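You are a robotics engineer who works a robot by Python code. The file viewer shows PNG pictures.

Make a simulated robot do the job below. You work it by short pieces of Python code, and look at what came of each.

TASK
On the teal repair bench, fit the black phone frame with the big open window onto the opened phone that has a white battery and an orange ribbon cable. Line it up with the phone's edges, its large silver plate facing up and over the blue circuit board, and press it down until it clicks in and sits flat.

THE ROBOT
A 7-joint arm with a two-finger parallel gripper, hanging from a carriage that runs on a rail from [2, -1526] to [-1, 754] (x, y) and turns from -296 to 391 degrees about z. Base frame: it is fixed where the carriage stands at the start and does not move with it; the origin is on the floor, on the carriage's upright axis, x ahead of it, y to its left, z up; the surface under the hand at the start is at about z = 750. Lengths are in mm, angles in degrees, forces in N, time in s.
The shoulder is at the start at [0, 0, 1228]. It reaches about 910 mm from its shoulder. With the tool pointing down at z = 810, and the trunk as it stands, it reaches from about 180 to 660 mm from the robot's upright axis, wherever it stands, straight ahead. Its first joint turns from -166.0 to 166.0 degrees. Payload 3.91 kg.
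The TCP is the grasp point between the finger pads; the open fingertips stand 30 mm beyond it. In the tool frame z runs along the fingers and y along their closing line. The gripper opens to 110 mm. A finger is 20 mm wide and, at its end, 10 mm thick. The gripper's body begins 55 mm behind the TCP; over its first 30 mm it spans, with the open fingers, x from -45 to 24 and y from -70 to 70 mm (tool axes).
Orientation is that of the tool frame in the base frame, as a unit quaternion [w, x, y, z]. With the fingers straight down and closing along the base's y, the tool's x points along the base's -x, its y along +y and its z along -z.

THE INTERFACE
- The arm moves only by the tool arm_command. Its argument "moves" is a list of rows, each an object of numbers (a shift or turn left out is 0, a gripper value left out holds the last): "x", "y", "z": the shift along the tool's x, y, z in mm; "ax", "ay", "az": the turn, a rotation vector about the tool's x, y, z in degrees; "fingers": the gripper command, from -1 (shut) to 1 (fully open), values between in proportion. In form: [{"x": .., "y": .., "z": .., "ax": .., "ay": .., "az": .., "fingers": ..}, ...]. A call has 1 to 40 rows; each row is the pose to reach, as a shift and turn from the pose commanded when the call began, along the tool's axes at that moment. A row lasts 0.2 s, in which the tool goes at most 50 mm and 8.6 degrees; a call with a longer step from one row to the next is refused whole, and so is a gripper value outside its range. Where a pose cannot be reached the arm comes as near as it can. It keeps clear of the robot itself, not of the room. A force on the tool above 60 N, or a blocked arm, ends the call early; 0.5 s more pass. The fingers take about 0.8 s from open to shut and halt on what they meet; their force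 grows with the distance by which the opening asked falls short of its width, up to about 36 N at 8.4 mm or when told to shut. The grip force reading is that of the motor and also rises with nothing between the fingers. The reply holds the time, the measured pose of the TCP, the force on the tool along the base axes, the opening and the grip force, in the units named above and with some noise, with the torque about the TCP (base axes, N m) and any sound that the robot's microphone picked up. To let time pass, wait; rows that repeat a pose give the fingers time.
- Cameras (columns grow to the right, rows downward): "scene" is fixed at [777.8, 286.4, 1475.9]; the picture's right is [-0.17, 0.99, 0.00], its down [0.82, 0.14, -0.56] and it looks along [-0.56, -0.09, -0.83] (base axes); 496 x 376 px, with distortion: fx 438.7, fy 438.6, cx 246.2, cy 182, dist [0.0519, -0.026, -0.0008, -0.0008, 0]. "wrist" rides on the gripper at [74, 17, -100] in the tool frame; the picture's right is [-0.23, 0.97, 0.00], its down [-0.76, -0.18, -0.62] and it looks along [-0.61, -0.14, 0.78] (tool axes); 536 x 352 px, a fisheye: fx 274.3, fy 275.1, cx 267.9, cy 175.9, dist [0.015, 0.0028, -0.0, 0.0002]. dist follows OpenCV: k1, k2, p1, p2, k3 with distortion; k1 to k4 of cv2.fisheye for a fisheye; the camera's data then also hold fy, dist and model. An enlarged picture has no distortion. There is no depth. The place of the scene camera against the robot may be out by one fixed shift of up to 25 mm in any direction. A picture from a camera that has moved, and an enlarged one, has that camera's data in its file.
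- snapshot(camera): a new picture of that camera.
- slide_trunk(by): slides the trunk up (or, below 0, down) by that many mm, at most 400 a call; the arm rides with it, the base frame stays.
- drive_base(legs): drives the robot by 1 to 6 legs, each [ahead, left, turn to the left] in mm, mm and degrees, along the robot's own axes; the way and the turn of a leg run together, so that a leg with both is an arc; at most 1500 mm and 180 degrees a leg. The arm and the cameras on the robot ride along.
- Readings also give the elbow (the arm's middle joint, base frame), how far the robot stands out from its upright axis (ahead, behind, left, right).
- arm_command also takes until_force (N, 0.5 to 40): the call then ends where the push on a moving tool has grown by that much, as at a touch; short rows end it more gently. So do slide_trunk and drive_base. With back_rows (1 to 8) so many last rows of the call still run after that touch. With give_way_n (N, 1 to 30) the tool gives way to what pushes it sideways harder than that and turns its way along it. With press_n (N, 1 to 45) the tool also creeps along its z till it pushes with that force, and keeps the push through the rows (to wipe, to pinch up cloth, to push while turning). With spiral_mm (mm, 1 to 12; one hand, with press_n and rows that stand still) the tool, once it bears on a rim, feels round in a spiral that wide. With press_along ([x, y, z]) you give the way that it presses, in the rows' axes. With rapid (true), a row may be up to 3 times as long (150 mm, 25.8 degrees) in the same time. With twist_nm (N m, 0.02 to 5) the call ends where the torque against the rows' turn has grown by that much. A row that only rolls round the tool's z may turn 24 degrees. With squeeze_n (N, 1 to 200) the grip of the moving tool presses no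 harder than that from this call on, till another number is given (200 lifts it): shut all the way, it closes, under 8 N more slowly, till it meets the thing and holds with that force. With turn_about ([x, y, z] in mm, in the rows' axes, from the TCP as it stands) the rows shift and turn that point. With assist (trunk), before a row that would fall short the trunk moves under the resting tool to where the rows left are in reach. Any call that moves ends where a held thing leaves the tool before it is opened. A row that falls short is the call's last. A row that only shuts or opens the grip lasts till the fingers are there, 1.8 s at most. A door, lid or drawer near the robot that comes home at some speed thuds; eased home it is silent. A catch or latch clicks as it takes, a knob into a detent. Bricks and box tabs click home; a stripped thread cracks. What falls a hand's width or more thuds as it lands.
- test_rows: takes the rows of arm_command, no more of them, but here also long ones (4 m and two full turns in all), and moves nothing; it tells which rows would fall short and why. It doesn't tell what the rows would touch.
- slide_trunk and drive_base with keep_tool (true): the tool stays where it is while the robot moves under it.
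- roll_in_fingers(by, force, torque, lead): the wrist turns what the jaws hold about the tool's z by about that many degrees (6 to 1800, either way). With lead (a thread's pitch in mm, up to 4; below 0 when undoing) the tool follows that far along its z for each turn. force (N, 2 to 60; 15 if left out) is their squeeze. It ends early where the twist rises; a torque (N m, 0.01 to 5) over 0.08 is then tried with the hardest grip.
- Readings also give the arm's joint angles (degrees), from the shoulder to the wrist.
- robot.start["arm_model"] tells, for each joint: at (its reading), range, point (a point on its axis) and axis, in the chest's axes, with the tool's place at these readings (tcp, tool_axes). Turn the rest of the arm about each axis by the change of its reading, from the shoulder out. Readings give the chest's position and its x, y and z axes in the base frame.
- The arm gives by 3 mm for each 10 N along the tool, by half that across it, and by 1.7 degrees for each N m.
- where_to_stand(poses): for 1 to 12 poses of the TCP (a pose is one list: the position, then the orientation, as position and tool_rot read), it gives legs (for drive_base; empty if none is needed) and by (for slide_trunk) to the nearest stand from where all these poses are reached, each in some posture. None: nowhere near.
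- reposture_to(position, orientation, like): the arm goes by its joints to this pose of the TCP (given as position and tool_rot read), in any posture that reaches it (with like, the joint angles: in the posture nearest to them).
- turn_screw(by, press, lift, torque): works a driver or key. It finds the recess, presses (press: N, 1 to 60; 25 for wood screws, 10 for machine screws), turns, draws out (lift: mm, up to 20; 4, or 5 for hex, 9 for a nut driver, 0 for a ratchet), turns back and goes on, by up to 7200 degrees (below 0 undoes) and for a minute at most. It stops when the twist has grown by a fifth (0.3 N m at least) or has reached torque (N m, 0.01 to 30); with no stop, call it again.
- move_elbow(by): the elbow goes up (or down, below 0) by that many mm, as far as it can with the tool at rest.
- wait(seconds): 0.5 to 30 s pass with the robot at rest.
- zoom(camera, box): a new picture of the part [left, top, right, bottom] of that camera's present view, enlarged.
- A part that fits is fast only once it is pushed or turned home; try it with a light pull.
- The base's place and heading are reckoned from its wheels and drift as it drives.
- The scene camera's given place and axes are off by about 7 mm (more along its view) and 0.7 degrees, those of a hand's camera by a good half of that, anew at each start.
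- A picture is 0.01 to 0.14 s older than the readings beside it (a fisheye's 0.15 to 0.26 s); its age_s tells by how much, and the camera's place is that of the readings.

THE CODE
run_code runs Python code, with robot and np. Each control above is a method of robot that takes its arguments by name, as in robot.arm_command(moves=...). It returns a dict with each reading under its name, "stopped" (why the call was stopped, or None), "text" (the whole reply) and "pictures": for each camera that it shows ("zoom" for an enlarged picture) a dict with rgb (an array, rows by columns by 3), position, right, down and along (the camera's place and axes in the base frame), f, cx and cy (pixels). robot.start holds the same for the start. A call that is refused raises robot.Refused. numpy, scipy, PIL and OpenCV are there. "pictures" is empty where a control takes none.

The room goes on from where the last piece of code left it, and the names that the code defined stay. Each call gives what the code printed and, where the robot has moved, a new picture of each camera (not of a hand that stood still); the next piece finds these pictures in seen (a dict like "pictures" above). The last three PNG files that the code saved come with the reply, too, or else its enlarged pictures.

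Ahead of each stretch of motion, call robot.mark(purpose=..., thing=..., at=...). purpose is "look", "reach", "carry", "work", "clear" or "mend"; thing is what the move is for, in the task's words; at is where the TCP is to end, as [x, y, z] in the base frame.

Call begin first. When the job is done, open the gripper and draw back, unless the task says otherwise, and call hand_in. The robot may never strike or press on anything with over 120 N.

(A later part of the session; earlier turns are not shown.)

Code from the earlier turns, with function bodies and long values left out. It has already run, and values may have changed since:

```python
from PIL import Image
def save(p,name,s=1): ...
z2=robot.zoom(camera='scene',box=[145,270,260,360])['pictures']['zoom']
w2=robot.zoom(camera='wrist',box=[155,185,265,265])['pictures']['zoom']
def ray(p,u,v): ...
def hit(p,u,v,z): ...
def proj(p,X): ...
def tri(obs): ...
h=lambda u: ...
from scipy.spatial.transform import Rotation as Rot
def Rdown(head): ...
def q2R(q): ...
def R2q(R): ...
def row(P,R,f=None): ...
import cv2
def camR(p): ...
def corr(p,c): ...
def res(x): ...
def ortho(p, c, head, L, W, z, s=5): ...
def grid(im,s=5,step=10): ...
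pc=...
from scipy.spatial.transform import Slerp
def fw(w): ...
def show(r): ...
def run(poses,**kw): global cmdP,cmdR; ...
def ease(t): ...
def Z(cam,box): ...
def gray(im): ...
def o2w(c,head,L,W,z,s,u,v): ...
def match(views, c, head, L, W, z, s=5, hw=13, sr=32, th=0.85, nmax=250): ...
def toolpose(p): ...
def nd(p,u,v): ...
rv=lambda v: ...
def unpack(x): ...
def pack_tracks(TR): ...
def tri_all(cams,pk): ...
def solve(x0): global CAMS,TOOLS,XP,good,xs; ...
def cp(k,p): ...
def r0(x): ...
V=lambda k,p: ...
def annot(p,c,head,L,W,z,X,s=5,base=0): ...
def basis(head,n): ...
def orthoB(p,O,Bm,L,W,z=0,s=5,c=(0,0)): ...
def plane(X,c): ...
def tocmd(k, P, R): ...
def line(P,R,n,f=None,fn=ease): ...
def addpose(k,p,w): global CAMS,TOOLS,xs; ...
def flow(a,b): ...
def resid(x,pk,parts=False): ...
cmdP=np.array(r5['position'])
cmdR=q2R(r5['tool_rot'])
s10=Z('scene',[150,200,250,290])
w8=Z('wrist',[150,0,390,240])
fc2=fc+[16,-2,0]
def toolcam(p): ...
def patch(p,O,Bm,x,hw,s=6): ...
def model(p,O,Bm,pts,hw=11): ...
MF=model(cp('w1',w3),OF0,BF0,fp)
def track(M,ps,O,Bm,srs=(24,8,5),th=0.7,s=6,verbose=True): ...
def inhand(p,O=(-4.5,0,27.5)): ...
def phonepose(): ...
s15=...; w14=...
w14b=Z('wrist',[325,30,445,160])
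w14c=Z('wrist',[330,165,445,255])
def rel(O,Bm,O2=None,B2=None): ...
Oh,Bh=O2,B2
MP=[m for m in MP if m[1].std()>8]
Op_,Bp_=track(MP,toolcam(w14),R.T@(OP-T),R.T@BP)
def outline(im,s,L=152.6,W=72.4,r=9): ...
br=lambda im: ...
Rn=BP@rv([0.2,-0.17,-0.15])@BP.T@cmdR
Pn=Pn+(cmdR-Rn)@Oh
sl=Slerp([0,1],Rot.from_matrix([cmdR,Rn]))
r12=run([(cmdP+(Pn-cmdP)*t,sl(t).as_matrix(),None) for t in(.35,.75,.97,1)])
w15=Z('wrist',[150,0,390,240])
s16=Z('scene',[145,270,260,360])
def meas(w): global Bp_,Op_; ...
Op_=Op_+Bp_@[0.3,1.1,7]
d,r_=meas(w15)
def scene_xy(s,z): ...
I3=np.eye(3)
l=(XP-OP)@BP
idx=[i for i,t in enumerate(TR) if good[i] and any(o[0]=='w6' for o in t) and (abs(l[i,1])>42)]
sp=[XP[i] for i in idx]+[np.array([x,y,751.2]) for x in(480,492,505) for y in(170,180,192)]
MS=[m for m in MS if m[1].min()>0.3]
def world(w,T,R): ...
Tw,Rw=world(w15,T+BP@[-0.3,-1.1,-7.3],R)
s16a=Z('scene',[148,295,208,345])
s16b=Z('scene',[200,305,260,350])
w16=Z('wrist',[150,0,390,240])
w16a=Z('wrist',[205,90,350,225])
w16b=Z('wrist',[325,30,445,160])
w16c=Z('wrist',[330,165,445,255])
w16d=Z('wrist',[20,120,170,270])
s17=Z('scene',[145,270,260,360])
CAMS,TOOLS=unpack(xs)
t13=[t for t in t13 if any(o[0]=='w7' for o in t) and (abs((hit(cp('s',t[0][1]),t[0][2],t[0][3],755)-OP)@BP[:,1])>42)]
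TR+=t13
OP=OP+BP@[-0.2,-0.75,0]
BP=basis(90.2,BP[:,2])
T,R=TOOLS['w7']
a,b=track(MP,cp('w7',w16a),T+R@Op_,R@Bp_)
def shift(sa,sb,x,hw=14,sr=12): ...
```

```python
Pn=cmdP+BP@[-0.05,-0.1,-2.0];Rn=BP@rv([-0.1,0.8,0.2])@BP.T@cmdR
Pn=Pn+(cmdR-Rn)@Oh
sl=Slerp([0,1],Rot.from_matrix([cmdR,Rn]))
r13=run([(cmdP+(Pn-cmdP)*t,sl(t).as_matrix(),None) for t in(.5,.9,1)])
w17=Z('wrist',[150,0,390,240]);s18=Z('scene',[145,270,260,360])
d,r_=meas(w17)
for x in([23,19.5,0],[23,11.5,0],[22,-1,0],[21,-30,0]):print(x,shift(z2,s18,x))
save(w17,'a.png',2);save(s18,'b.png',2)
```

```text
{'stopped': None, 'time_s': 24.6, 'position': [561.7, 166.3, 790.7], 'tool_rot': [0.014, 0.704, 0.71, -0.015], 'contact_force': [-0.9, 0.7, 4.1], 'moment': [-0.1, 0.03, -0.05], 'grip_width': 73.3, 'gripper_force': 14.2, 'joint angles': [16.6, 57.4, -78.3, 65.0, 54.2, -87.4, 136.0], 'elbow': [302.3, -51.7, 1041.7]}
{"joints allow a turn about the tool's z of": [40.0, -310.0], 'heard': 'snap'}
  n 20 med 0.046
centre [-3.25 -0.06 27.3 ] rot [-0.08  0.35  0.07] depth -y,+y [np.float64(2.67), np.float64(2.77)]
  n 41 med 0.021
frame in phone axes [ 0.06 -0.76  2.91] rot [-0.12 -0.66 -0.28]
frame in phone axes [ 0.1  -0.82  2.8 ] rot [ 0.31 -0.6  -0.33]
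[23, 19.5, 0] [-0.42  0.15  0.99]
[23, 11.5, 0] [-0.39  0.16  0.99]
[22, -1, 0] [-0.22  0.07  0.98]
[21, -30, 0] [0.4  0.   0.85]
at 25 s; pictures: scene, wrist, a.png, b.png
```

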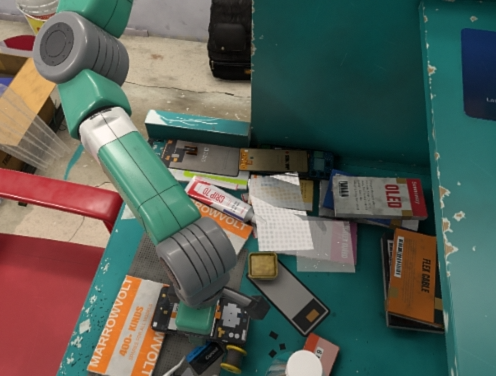

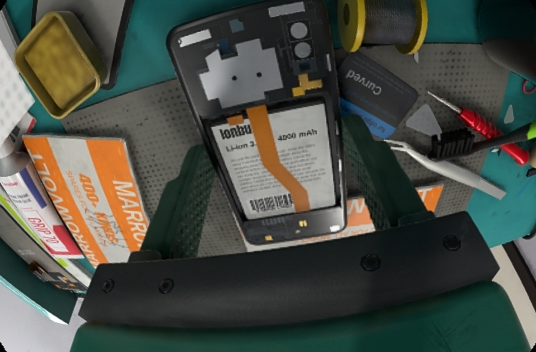

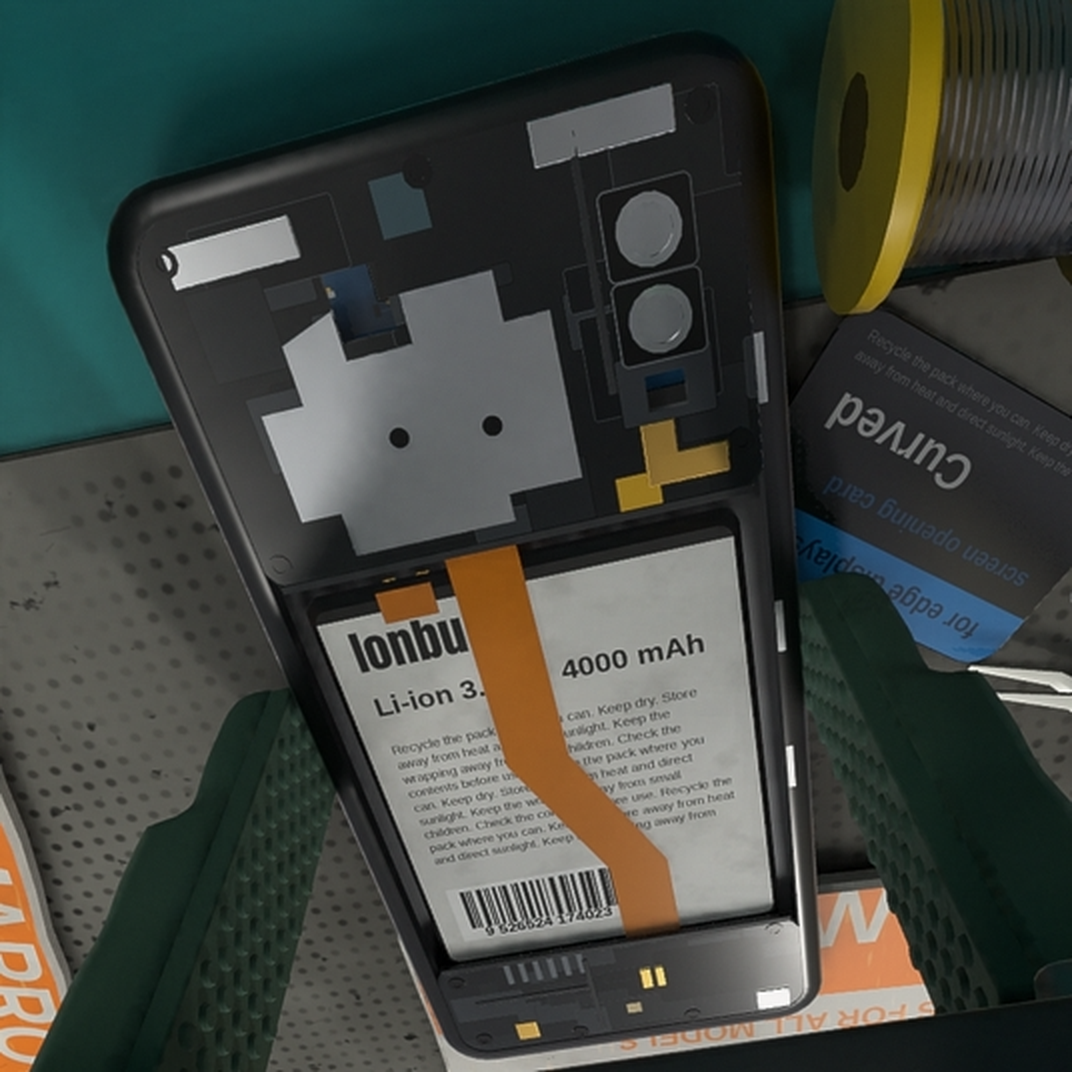

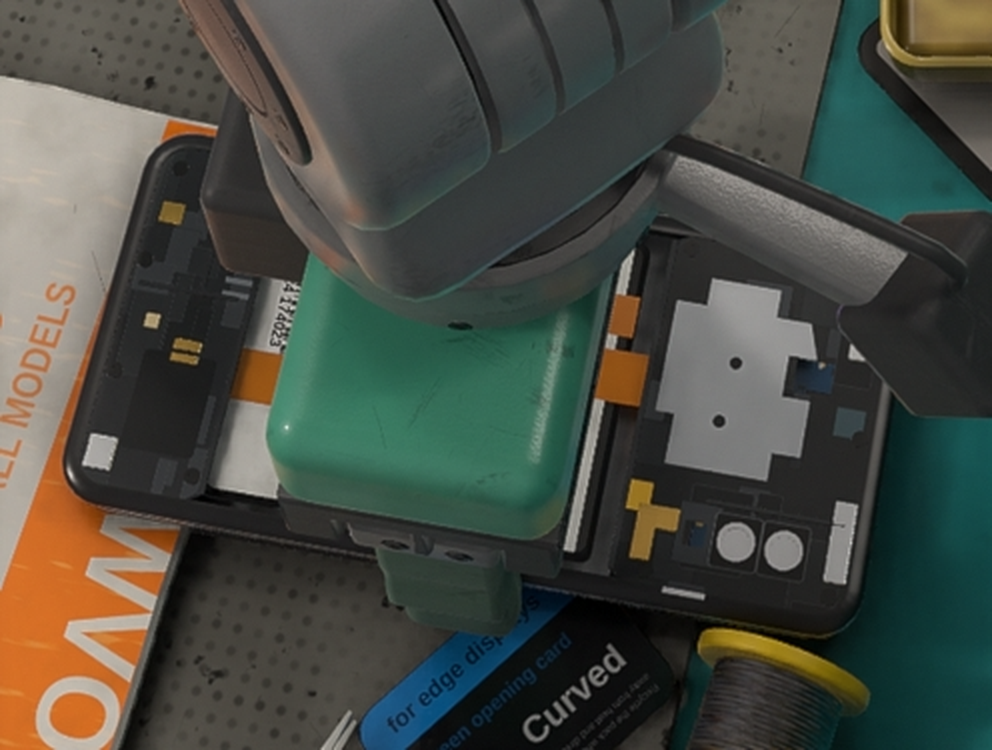

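```python
print(r13['text'])
w18=Z('wrist',[150,0,390,240]);s19=Z('scene',[145,270,260,360])
d,r_=meas(w18);print(toolpose(w17)[0],toolpose(w18)[0])
for x in([23,19.5,0],[23,11.5,0],[22,-1,0],[21,-30,0]):print(x,shift(z2,s19,x))
save(w18,'a.png',2);save(s19,'b.png',2)
```

```text
time_s: 24.6
position: [561.7, 166.3, 790.7]
tool_rot: [0.014, 0.704, 0.71, -0.015]
contact_force: [-0.9, 0.7, 4.1]
moment: [-0.1, 0.03, -0.05]
grip_width: 73.3
gripper_force: 14.2
joint angles: [16.6, 57.4, -78.3, 65.0, 54.2, -87.4, 136.0]
elbow: [302.3, -51.7, 1041.7]
joints allow a turn about the tool's z of: [40.0, -310.0]
trunk travel left (down, up): [-149.0, 431.0]
robot x, y, heading: [2.8, -2.9, 0.1]
stands out: [617.0, 94.0, 272.0, 134.0]
chest position: [0.1, 0.1, 1226.4]
chest axes: [[1.0, 0.0, 0.0], [0.0, 1.0, 0.0001], [0.0, -0.0001, 1.0]]
heard: snap
  n 21 med 0.043
centre [-3.25 -0.06 27.33] rot [0.05 0.34 0.07] depth -y,+y [np.float64(2.72), np.float64(2.66)]
  n 40 med 0.02
frame in phone axes [ 0.05 -0.76  2.87] rot [ 0.02 -0.67 -0.29]
frame in phone axes [ 0.09 -0.82  2.79] rot [ 0.32 -0.61 -0.33]
[561.5068903  166.106127   790.39620847] [561.5068903  166.106127   790.39620847]
[23, 19.5, 0] [-0.42  0.15  0.99]
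[23, 11.5, 0] [-0.39  0.15  0.99]
[22, -1, 0] [-0.23  0.06  0.98]
[21, -30, 0] [0.41 0.   0.85]
at 25 s; pictures: a.png, b.png
```

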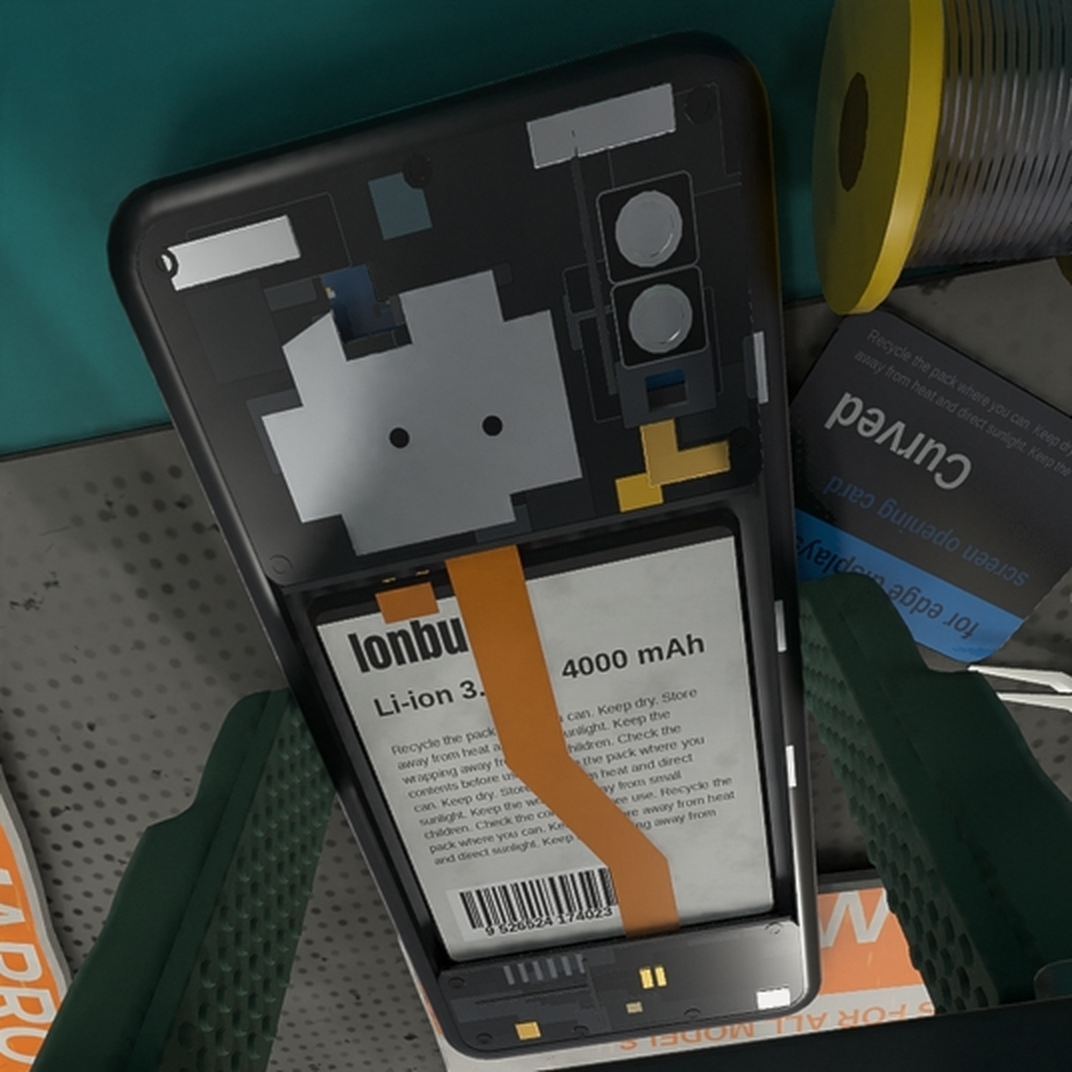

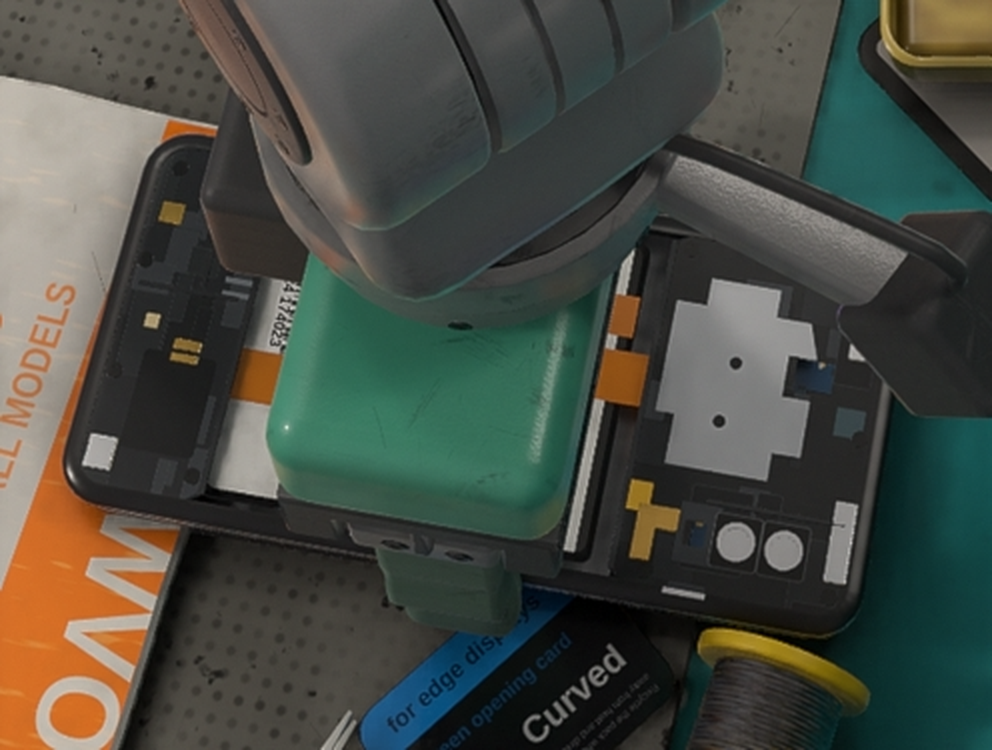

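```python
Pn=cmdP+BP@[0,0.4,-2.2]
robot.mark(purpose='work',thing='black phone frame',at=[float(v) for v in Pn])
r14=run([(cmdP+(Pn-cmdP)*t,cmdR,None) for t in(.45,.85,1,1)])
w19=Z('wrist',[150,0,390,240]);s20=Z('scene',[145,270,260,360])
d,r_=meas(w19)
for x in([23,19.5,0],[23,11.5,0],[22,-1,0],[21,-30,0]):print(x,shift(z2,s20,x))
save(w19,'a.png',2);save(s20,'b.png',2)
```

```text
{'stopped': None, 'time_s': 25.5, 'position': [561.8, 166.3, 790.3], 'tool_rot': [0.015, 0.704, 0.71, -0.014], 'contact_force': [0.7, 0.0, 7.3], 'moment': [-0.03, 0.0, -0.05], 'grip_width': 73.3, 'gripper_force': 14.1, 'joint angles': [16.6, 57.3, -78.4, 65.1, 54.1, -87.4, 136.0], 'elbow': [298.7, -50.3, 1039.9]}
{"joints allow a turn about the tool's z of": [40.0, -310.0]}
  n 21 med 0.041
centre [-3.24 -0.06 27.29] rot [-0.08  0.12  0.07] depth -y,+y [np.float64(2.67), np.float64(2.76)]
  n 41 med 0.02
frame in phone axes [ 0.3  -0.26  2.03] rot [-0.32  0.01 -0.29]
frame in phone axes [ 0.33 -0.32  1.91] rot [ 0.1  -0.15 -0.33]
[23, 19.5, 0] [-0.6  -0.26  0.99]
[23, 11.5, 0] [-0.51 -0.27  0.99]
[22, -1, 0] [-0.15 -0.36  0.93]
[21, -30, 0] [ 0.38 -0.38  0.78]
at 26 s; pictures: scene, wrist, a.png, b.png
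```

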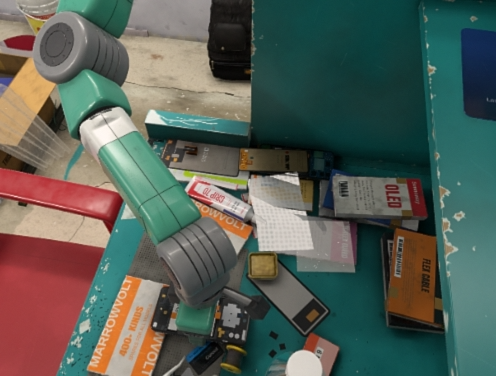

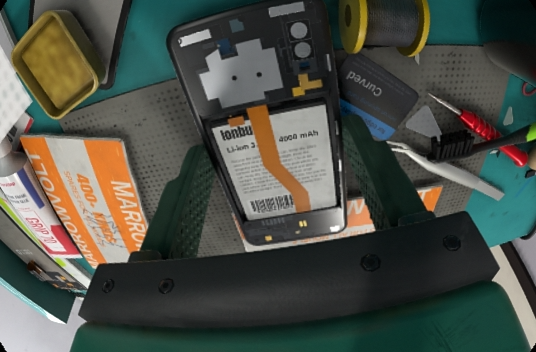

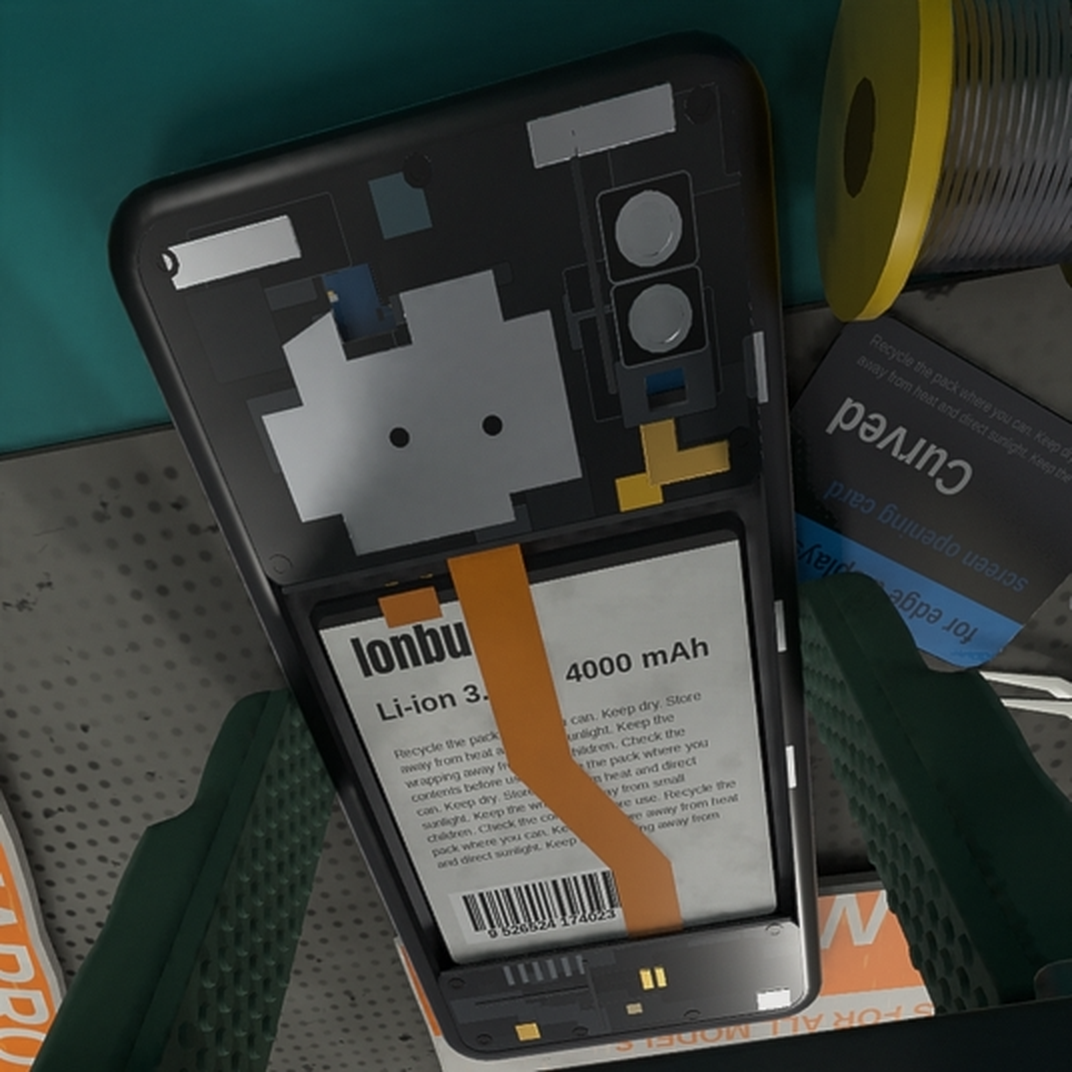

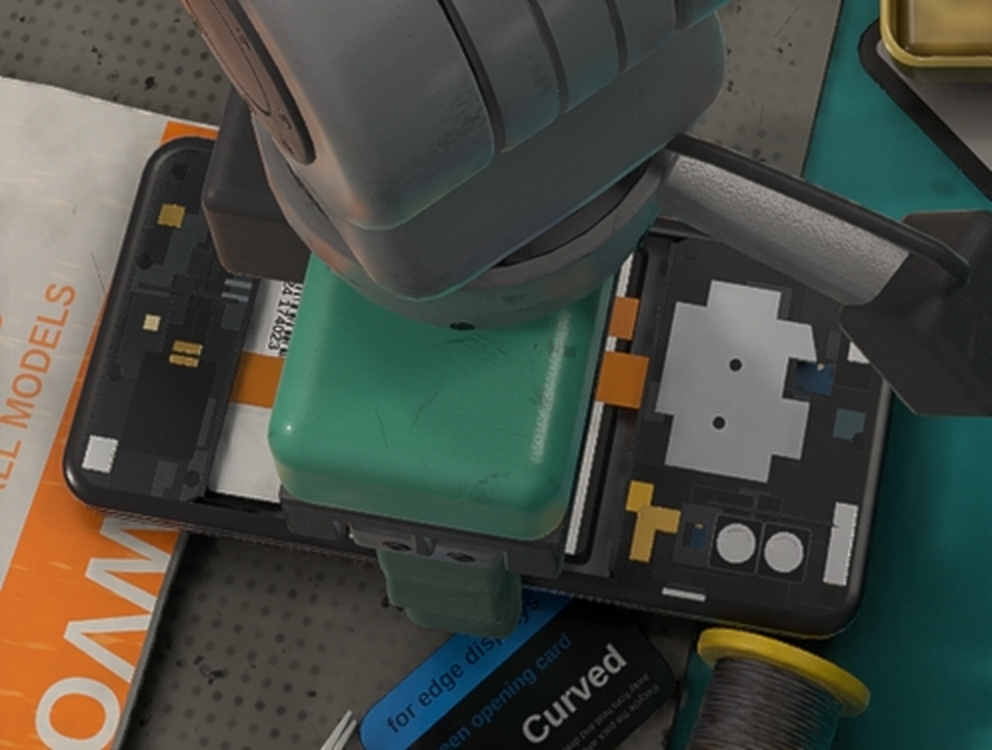

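```python
Pn=cmdP+BP@[0,0,-2.3]
r15=run([(cmdP+(Pn-cmdP)*t,cmdR,None) for t in(.5,.9,1)])
w20=Z('wrist',[150,0,390,240])
d,r_=meas(w20)
s21a=Z('scene',[148,295,208,345]);s21b=Z('scene',[200,305,260,350])
Image.fromarray(br(s21a['rgb'])).resize((992,750),Image.LANCZOS).save('b.png');Image.fromarray(br(s21b['rgb'])).resize((992,750),Image.LANCZOS).save('c.png')
```

```text
{'stopped': None, 'time_s': 26.3, 'position': [560.8, 165.5, 790.8], 'tool_rot': [0.015, 0.704, 0.71, -0.014], 'contact_force': [-1.1, -0.6, 15.1], 'moment': [-0.03, 0.04, 0.02], 'grip_width': 73.3, 'gripper_force': 13.9, 'joint angles': [16.7, 57.9, -79.3, 65.1, 55.0, -87.0, 136.3], 'elbow': [304.3, -53.3, 1040.9]}
{"joints allow a turn about the tool's z of": [40.0, -310.0]}
  n 21 med 0.049
centre [-3.24 -0.08 27.25] rot [-0.04  0.09  0.07] depth -y,+y [np.float64(2.73), np.float64(2.78)]
  n 41 med 0.021
frame in phone axes [ 0.29 -0.26  2.02] rot [-0.2   0.04 -0.29]
frame in phone axes [ 0.32 -0.34  1.86] rot [ 0.18 -0.17 -0.34]
at 26 s; pictures: scene, wrist, b.png, c.png
```

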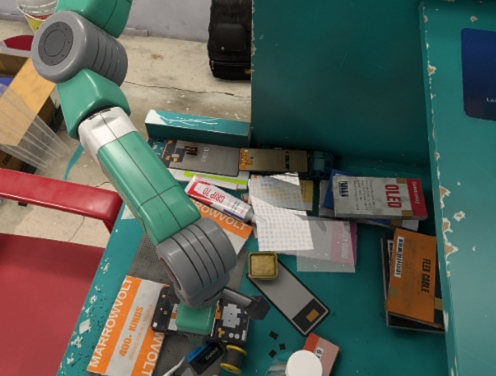

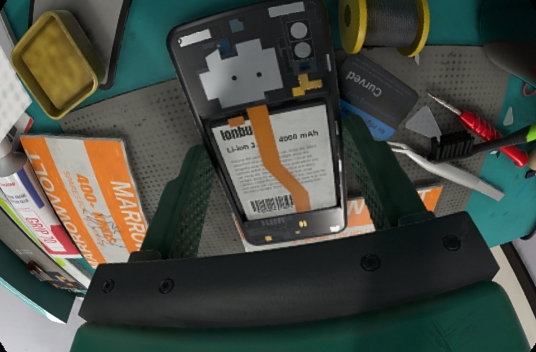

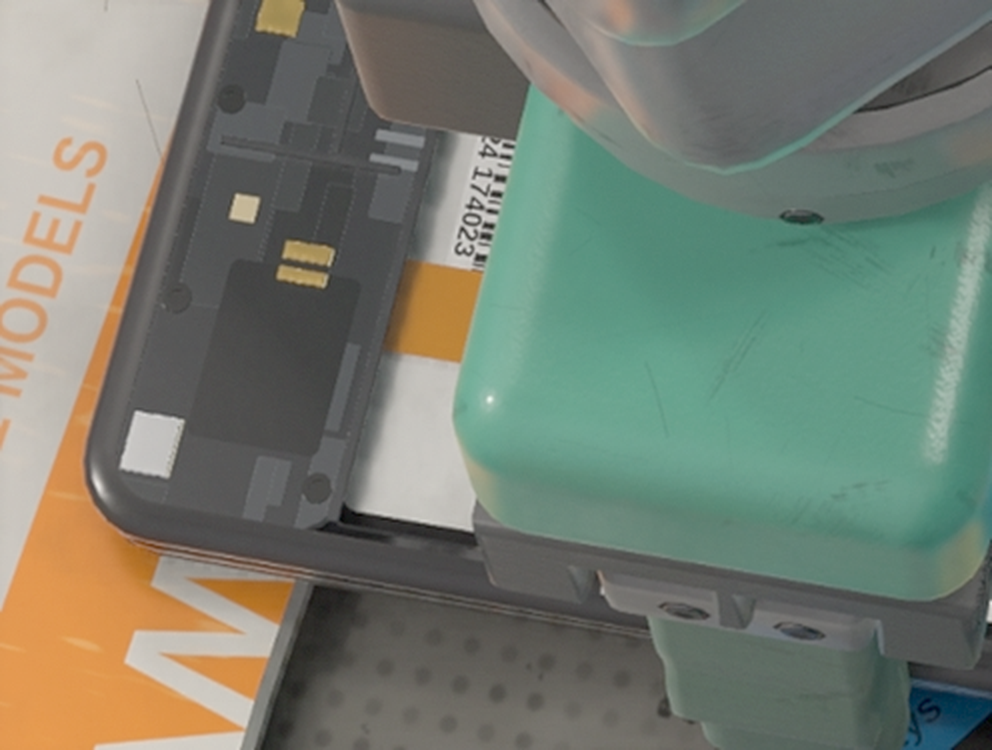

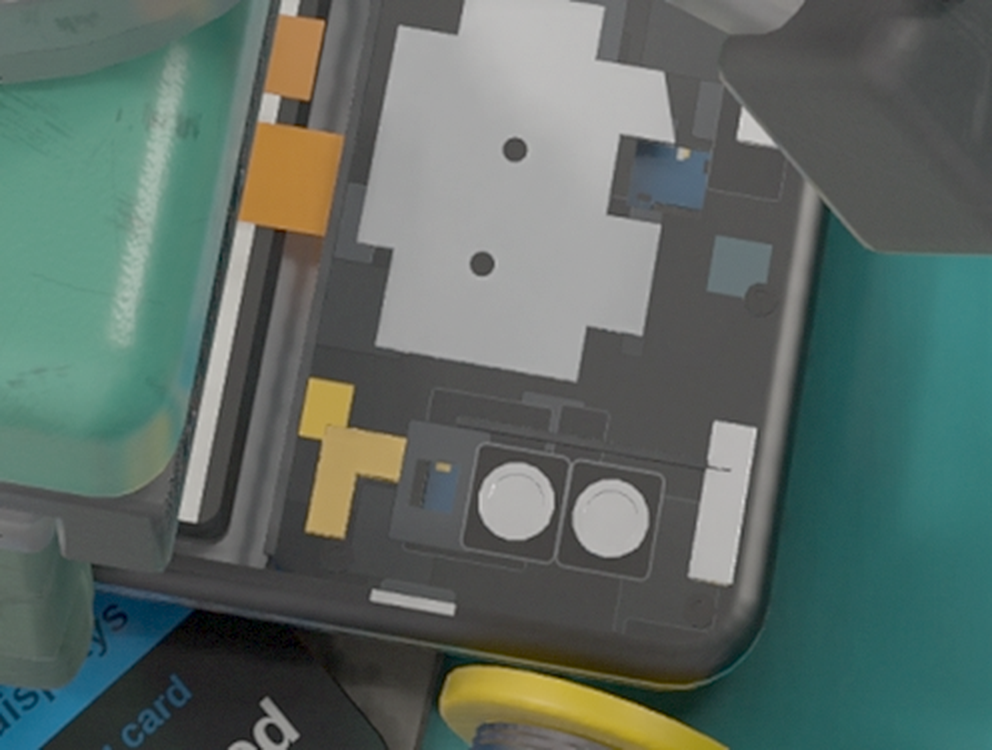

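```python
Pseat=cmdP+BP@[0,0,4.5]
Pn=Pseat+[0,0,3.5]
robot.mark(purpose='work',thing='black phone frame',at=[float(v) for v in Pn])
r16=run([(cmdP+(Pn-cmdP)*t,cmdR,None) for t in(.4,.75,1,1,1)])
w21=Z('wrist',[150,0,390,240]);s22=Z('scene',[145,270,260,360])
d,r_=meas(w21)
for x in([23,19.5,0],[23,11.5,0],[22,-1,0],[21,-30,0]):print(x,shift(z2,s22,x))
save(w21,'a.png',2);save(s22,'b.png',2)
```

```text
{'stopped': None, 'time_s': 27.5, 'position': [559.3, 167.4, 793.1], 'tool_rot': [0.014, 0.704, 0.71, -0.015], 'contact_force': [-0.2, -0.2, -1.0], 'moment': [0.02, 0.04, -0.01], 'grip_width': 73.3, 'gripper_force': 14.2, 'joint angles': [16.9, 57.9, -79.1, 65.7, 54.9, -87.4, 136.4], 'elbow': [303.2, -53.8, 1043.3]}
{'mean force': [0.29, 0.2, -1.42], "joints allow a turn about the tool's z of": [40.0, -310.0]}
  n 20 med 0.041
centre [-3.24 -0.06 27.2 ] rot [-0.16  0.09  0.07] depth -y,+y [np.float64(2.7), np.float64(2.91)]
  n 41 med 0.021
frame in phone axes [ 0.3  -0.26  2.06] rot [-0.32  0.01 -0.29]
frame in phone axes [ 0.32 -0.31  1.85] rot [ 0.19 -0.2  -0.34]
[23, 19.5, 0] [-0.9   1.67  0.99]
[23, 11.5, 0] [-0.79  1.66  0.99]
[22, -1, 0] [-0.48  1.53  0.96]
[21, -30, 0] [0.26 1.44 0.81]
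at 28 s; pictures: scene, wrist, a.png, b.png
```

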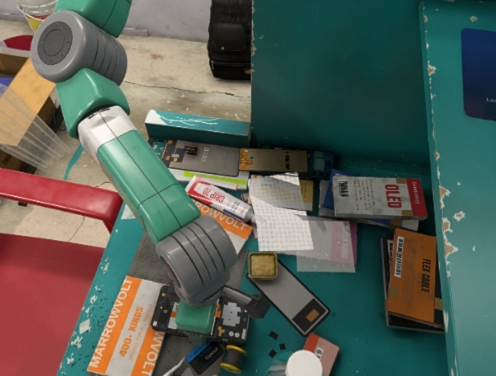

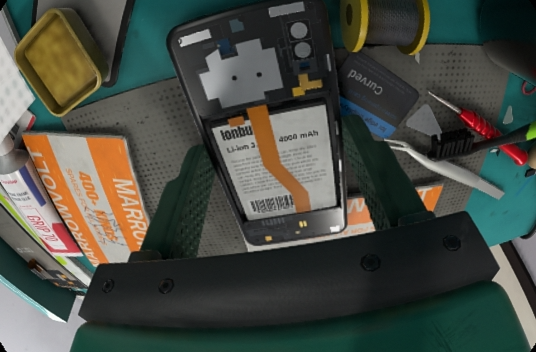

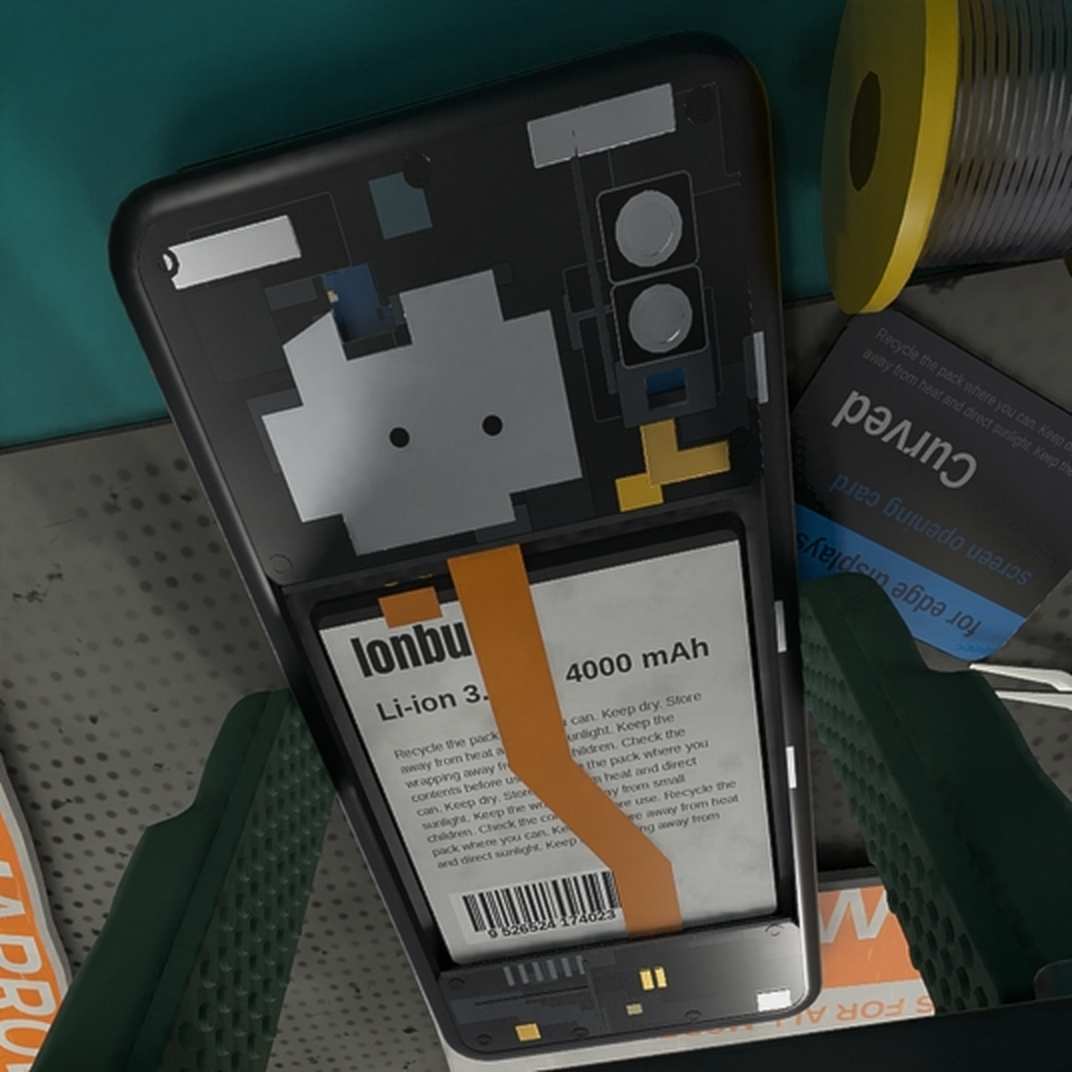

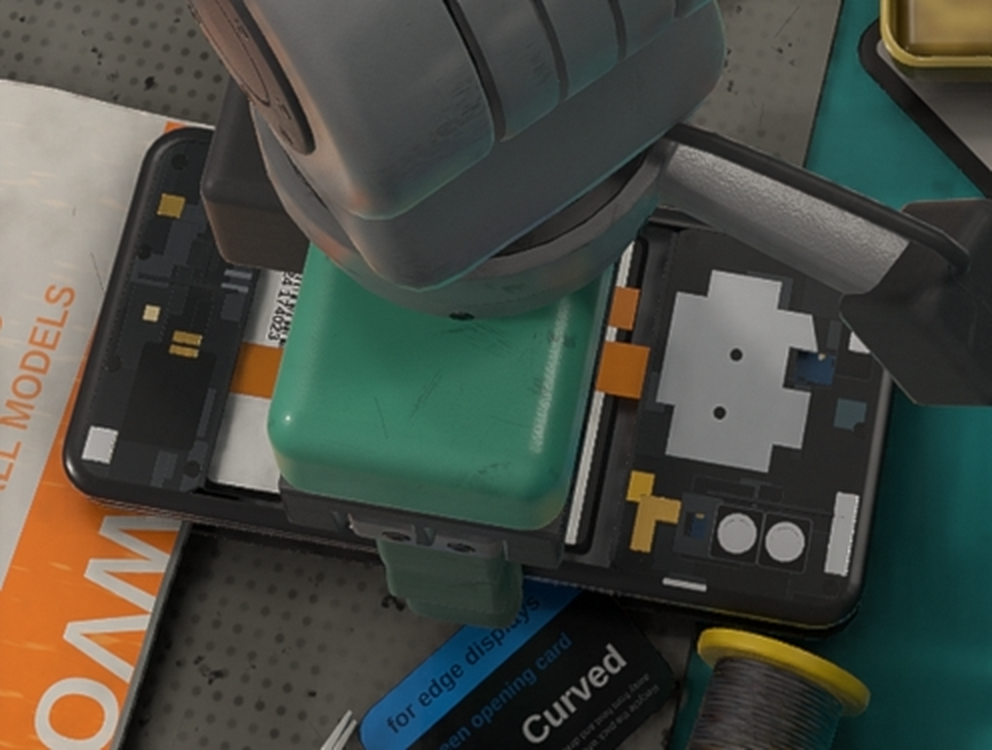

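```python
Pn=Pseat+[0,0,-0.8]
robot.mark(purpose='work',thing='black phone frame on the opened phone',at=[float(v) for v in Pn])
r17=run([(cmdP+(Pn-cmdP)*t,cmdR,None) for t in(.5,.85,1)])
if r17['contact_force'][2]>-0.3:
    Pe=cmdP+[-60,-5,120]
    robot.mark(purpose='clear',thing='black phone frame on the opened phone',at=[float(v) for v in Pe])
    S=cmdP.copy()
    r18=run([(S,cmdR,fw(84))]+[(S+d,cmdR,fw(w)) for d,w in(([0,0,6],84),([0,0,22],88),([-6,0,48],100),([-20,-2,76],110),([-38,-3,100],110),([-53,-4,114],110),([-59,-5,119.3],110),([-60,-5,120],110))])
    s23=Z('scene',[145,270,260,360]);w22=Z('wrist',[200,0,440,200]);s24=Z('scene',[80,130,360,376])
    save(s23,'a.png',2);save(w22,'b.png',2);save(s24,'c.png',2)
```

```text
{'stopped': None, 'time_s': 28.3, 'position': [559.6, 166.5, 791.0], 'tool_rot': [0.014, 0.704, 0.71, -0.015], 'contact_force': [-1.9, -0.3, 5.5], 'moment': [-0.05, 0.02, -0.02], 'grip_width': 73.3, 'gripper_force': 14.3, 'joint angles': [16.9, 57.7, -79.1, 65.4, 54.7, -87.2, 136.3], 'elbow': [302.7, -55.1, 1041.5]}
{"joints allow a turn about the tool's z of": [40.0, -310.0]}
{'stopped': None, 'time_s': 31.1, 'position': [500.2, 161.0, 909.3], 'tool_rot': [0.014, 0.704, 0.71, -0.013], 'contact_force': [0.4, 0.3, 0.4], 'moment': [-0.03, -0.01, 0.03], 'grip_width': 109.9, 'gripper_force': 0.1, 'joint angles': [26.4, 60.2, -76.7, 92.4, 58.6, -104.5, 148.2], 'elbow': [294.3, -104.6, 1053.8]}
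{"joints allow a turn about the tool's z of": [30.0, -320.0]}
at 31 s; pictures: scene, wrist, a.png, b.png, c.png
```

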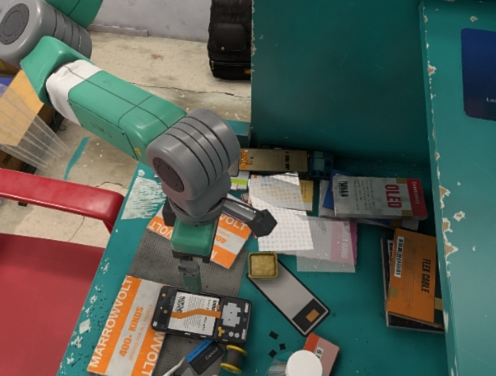

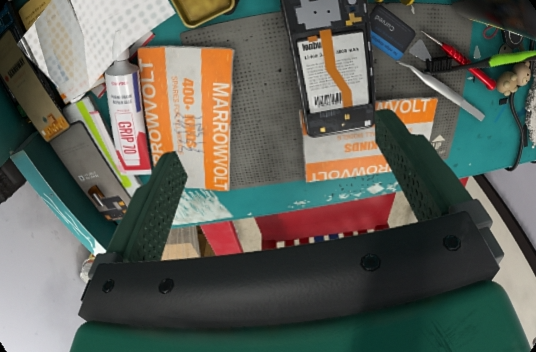

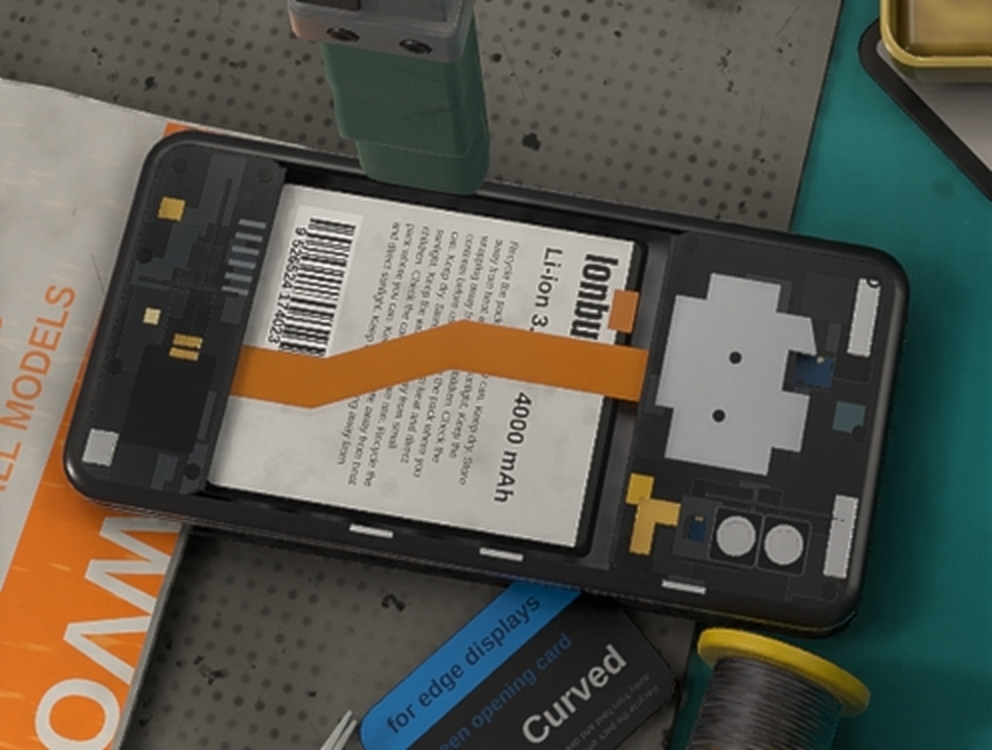

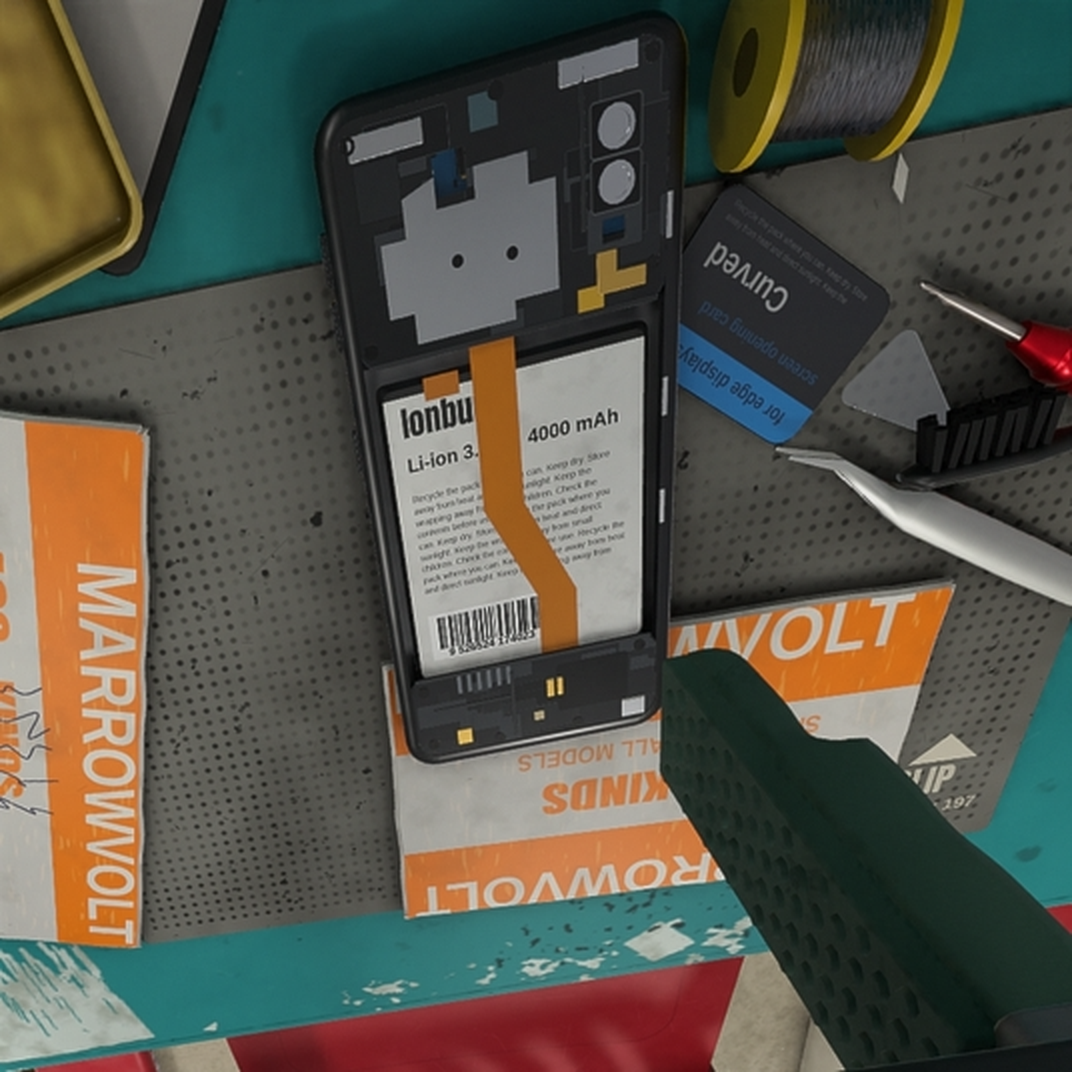

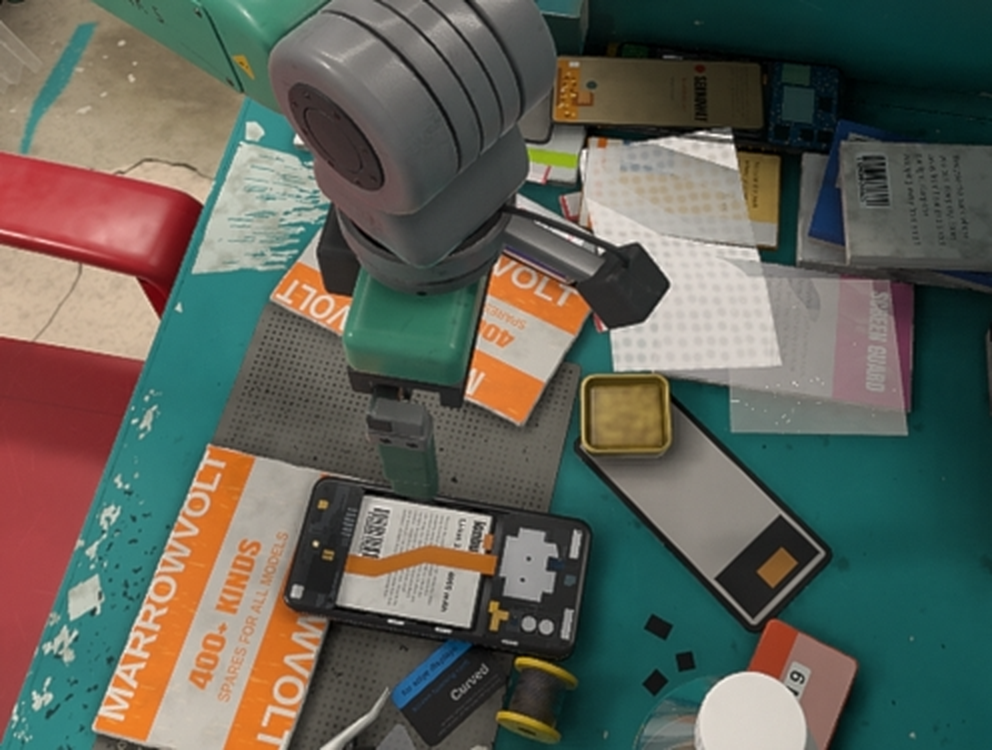

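```python
w23=Z('wrist',[255,0,395,140])
T,R=toolpose(w23);Bq=R.T@BP@rv([0,1,0])
a,b=track(MP,toolcam(w23),R.T@(OP+[-0.5,0,2.3]-T),Bq,srs=(30,8,5),th=0.6)
c,e=track(MF,toolcam(w23),a+b@[0.3,-0.3,2],b);rel(c,e,a,b)
Image.fromarray(br(w23['rgb'])).resize((1072,1072),Image.LANCZOS).save('a.png')
```

```text
n 40 med 0.019
  n 19 med 0.063
frame in phone axes [ 0.27 -0.26  1.87] rot [-0.45  0.1  -0.32]
at 31 s; pictures: a.png
```

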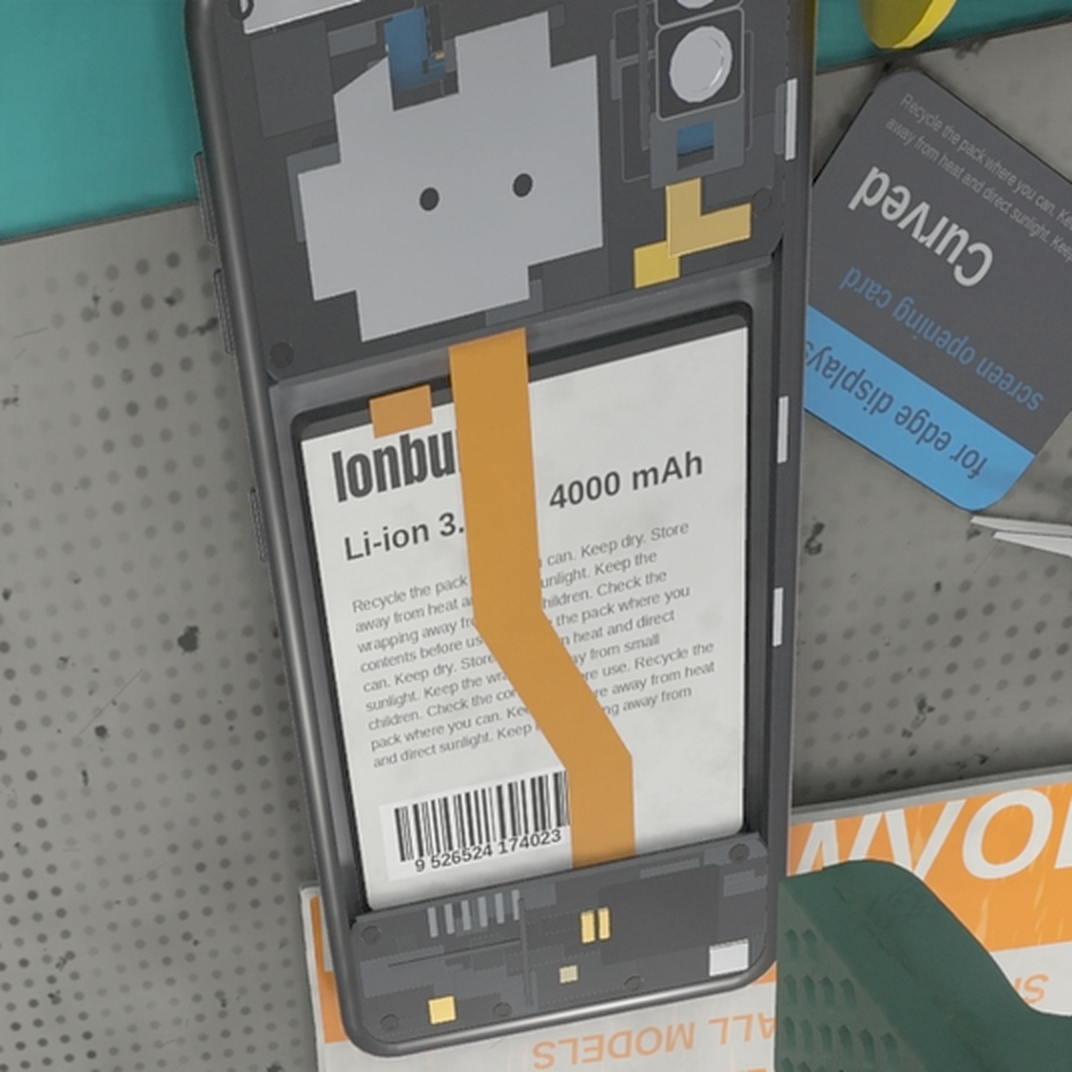

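Request:
hand_in()

```text
Handed in.
```

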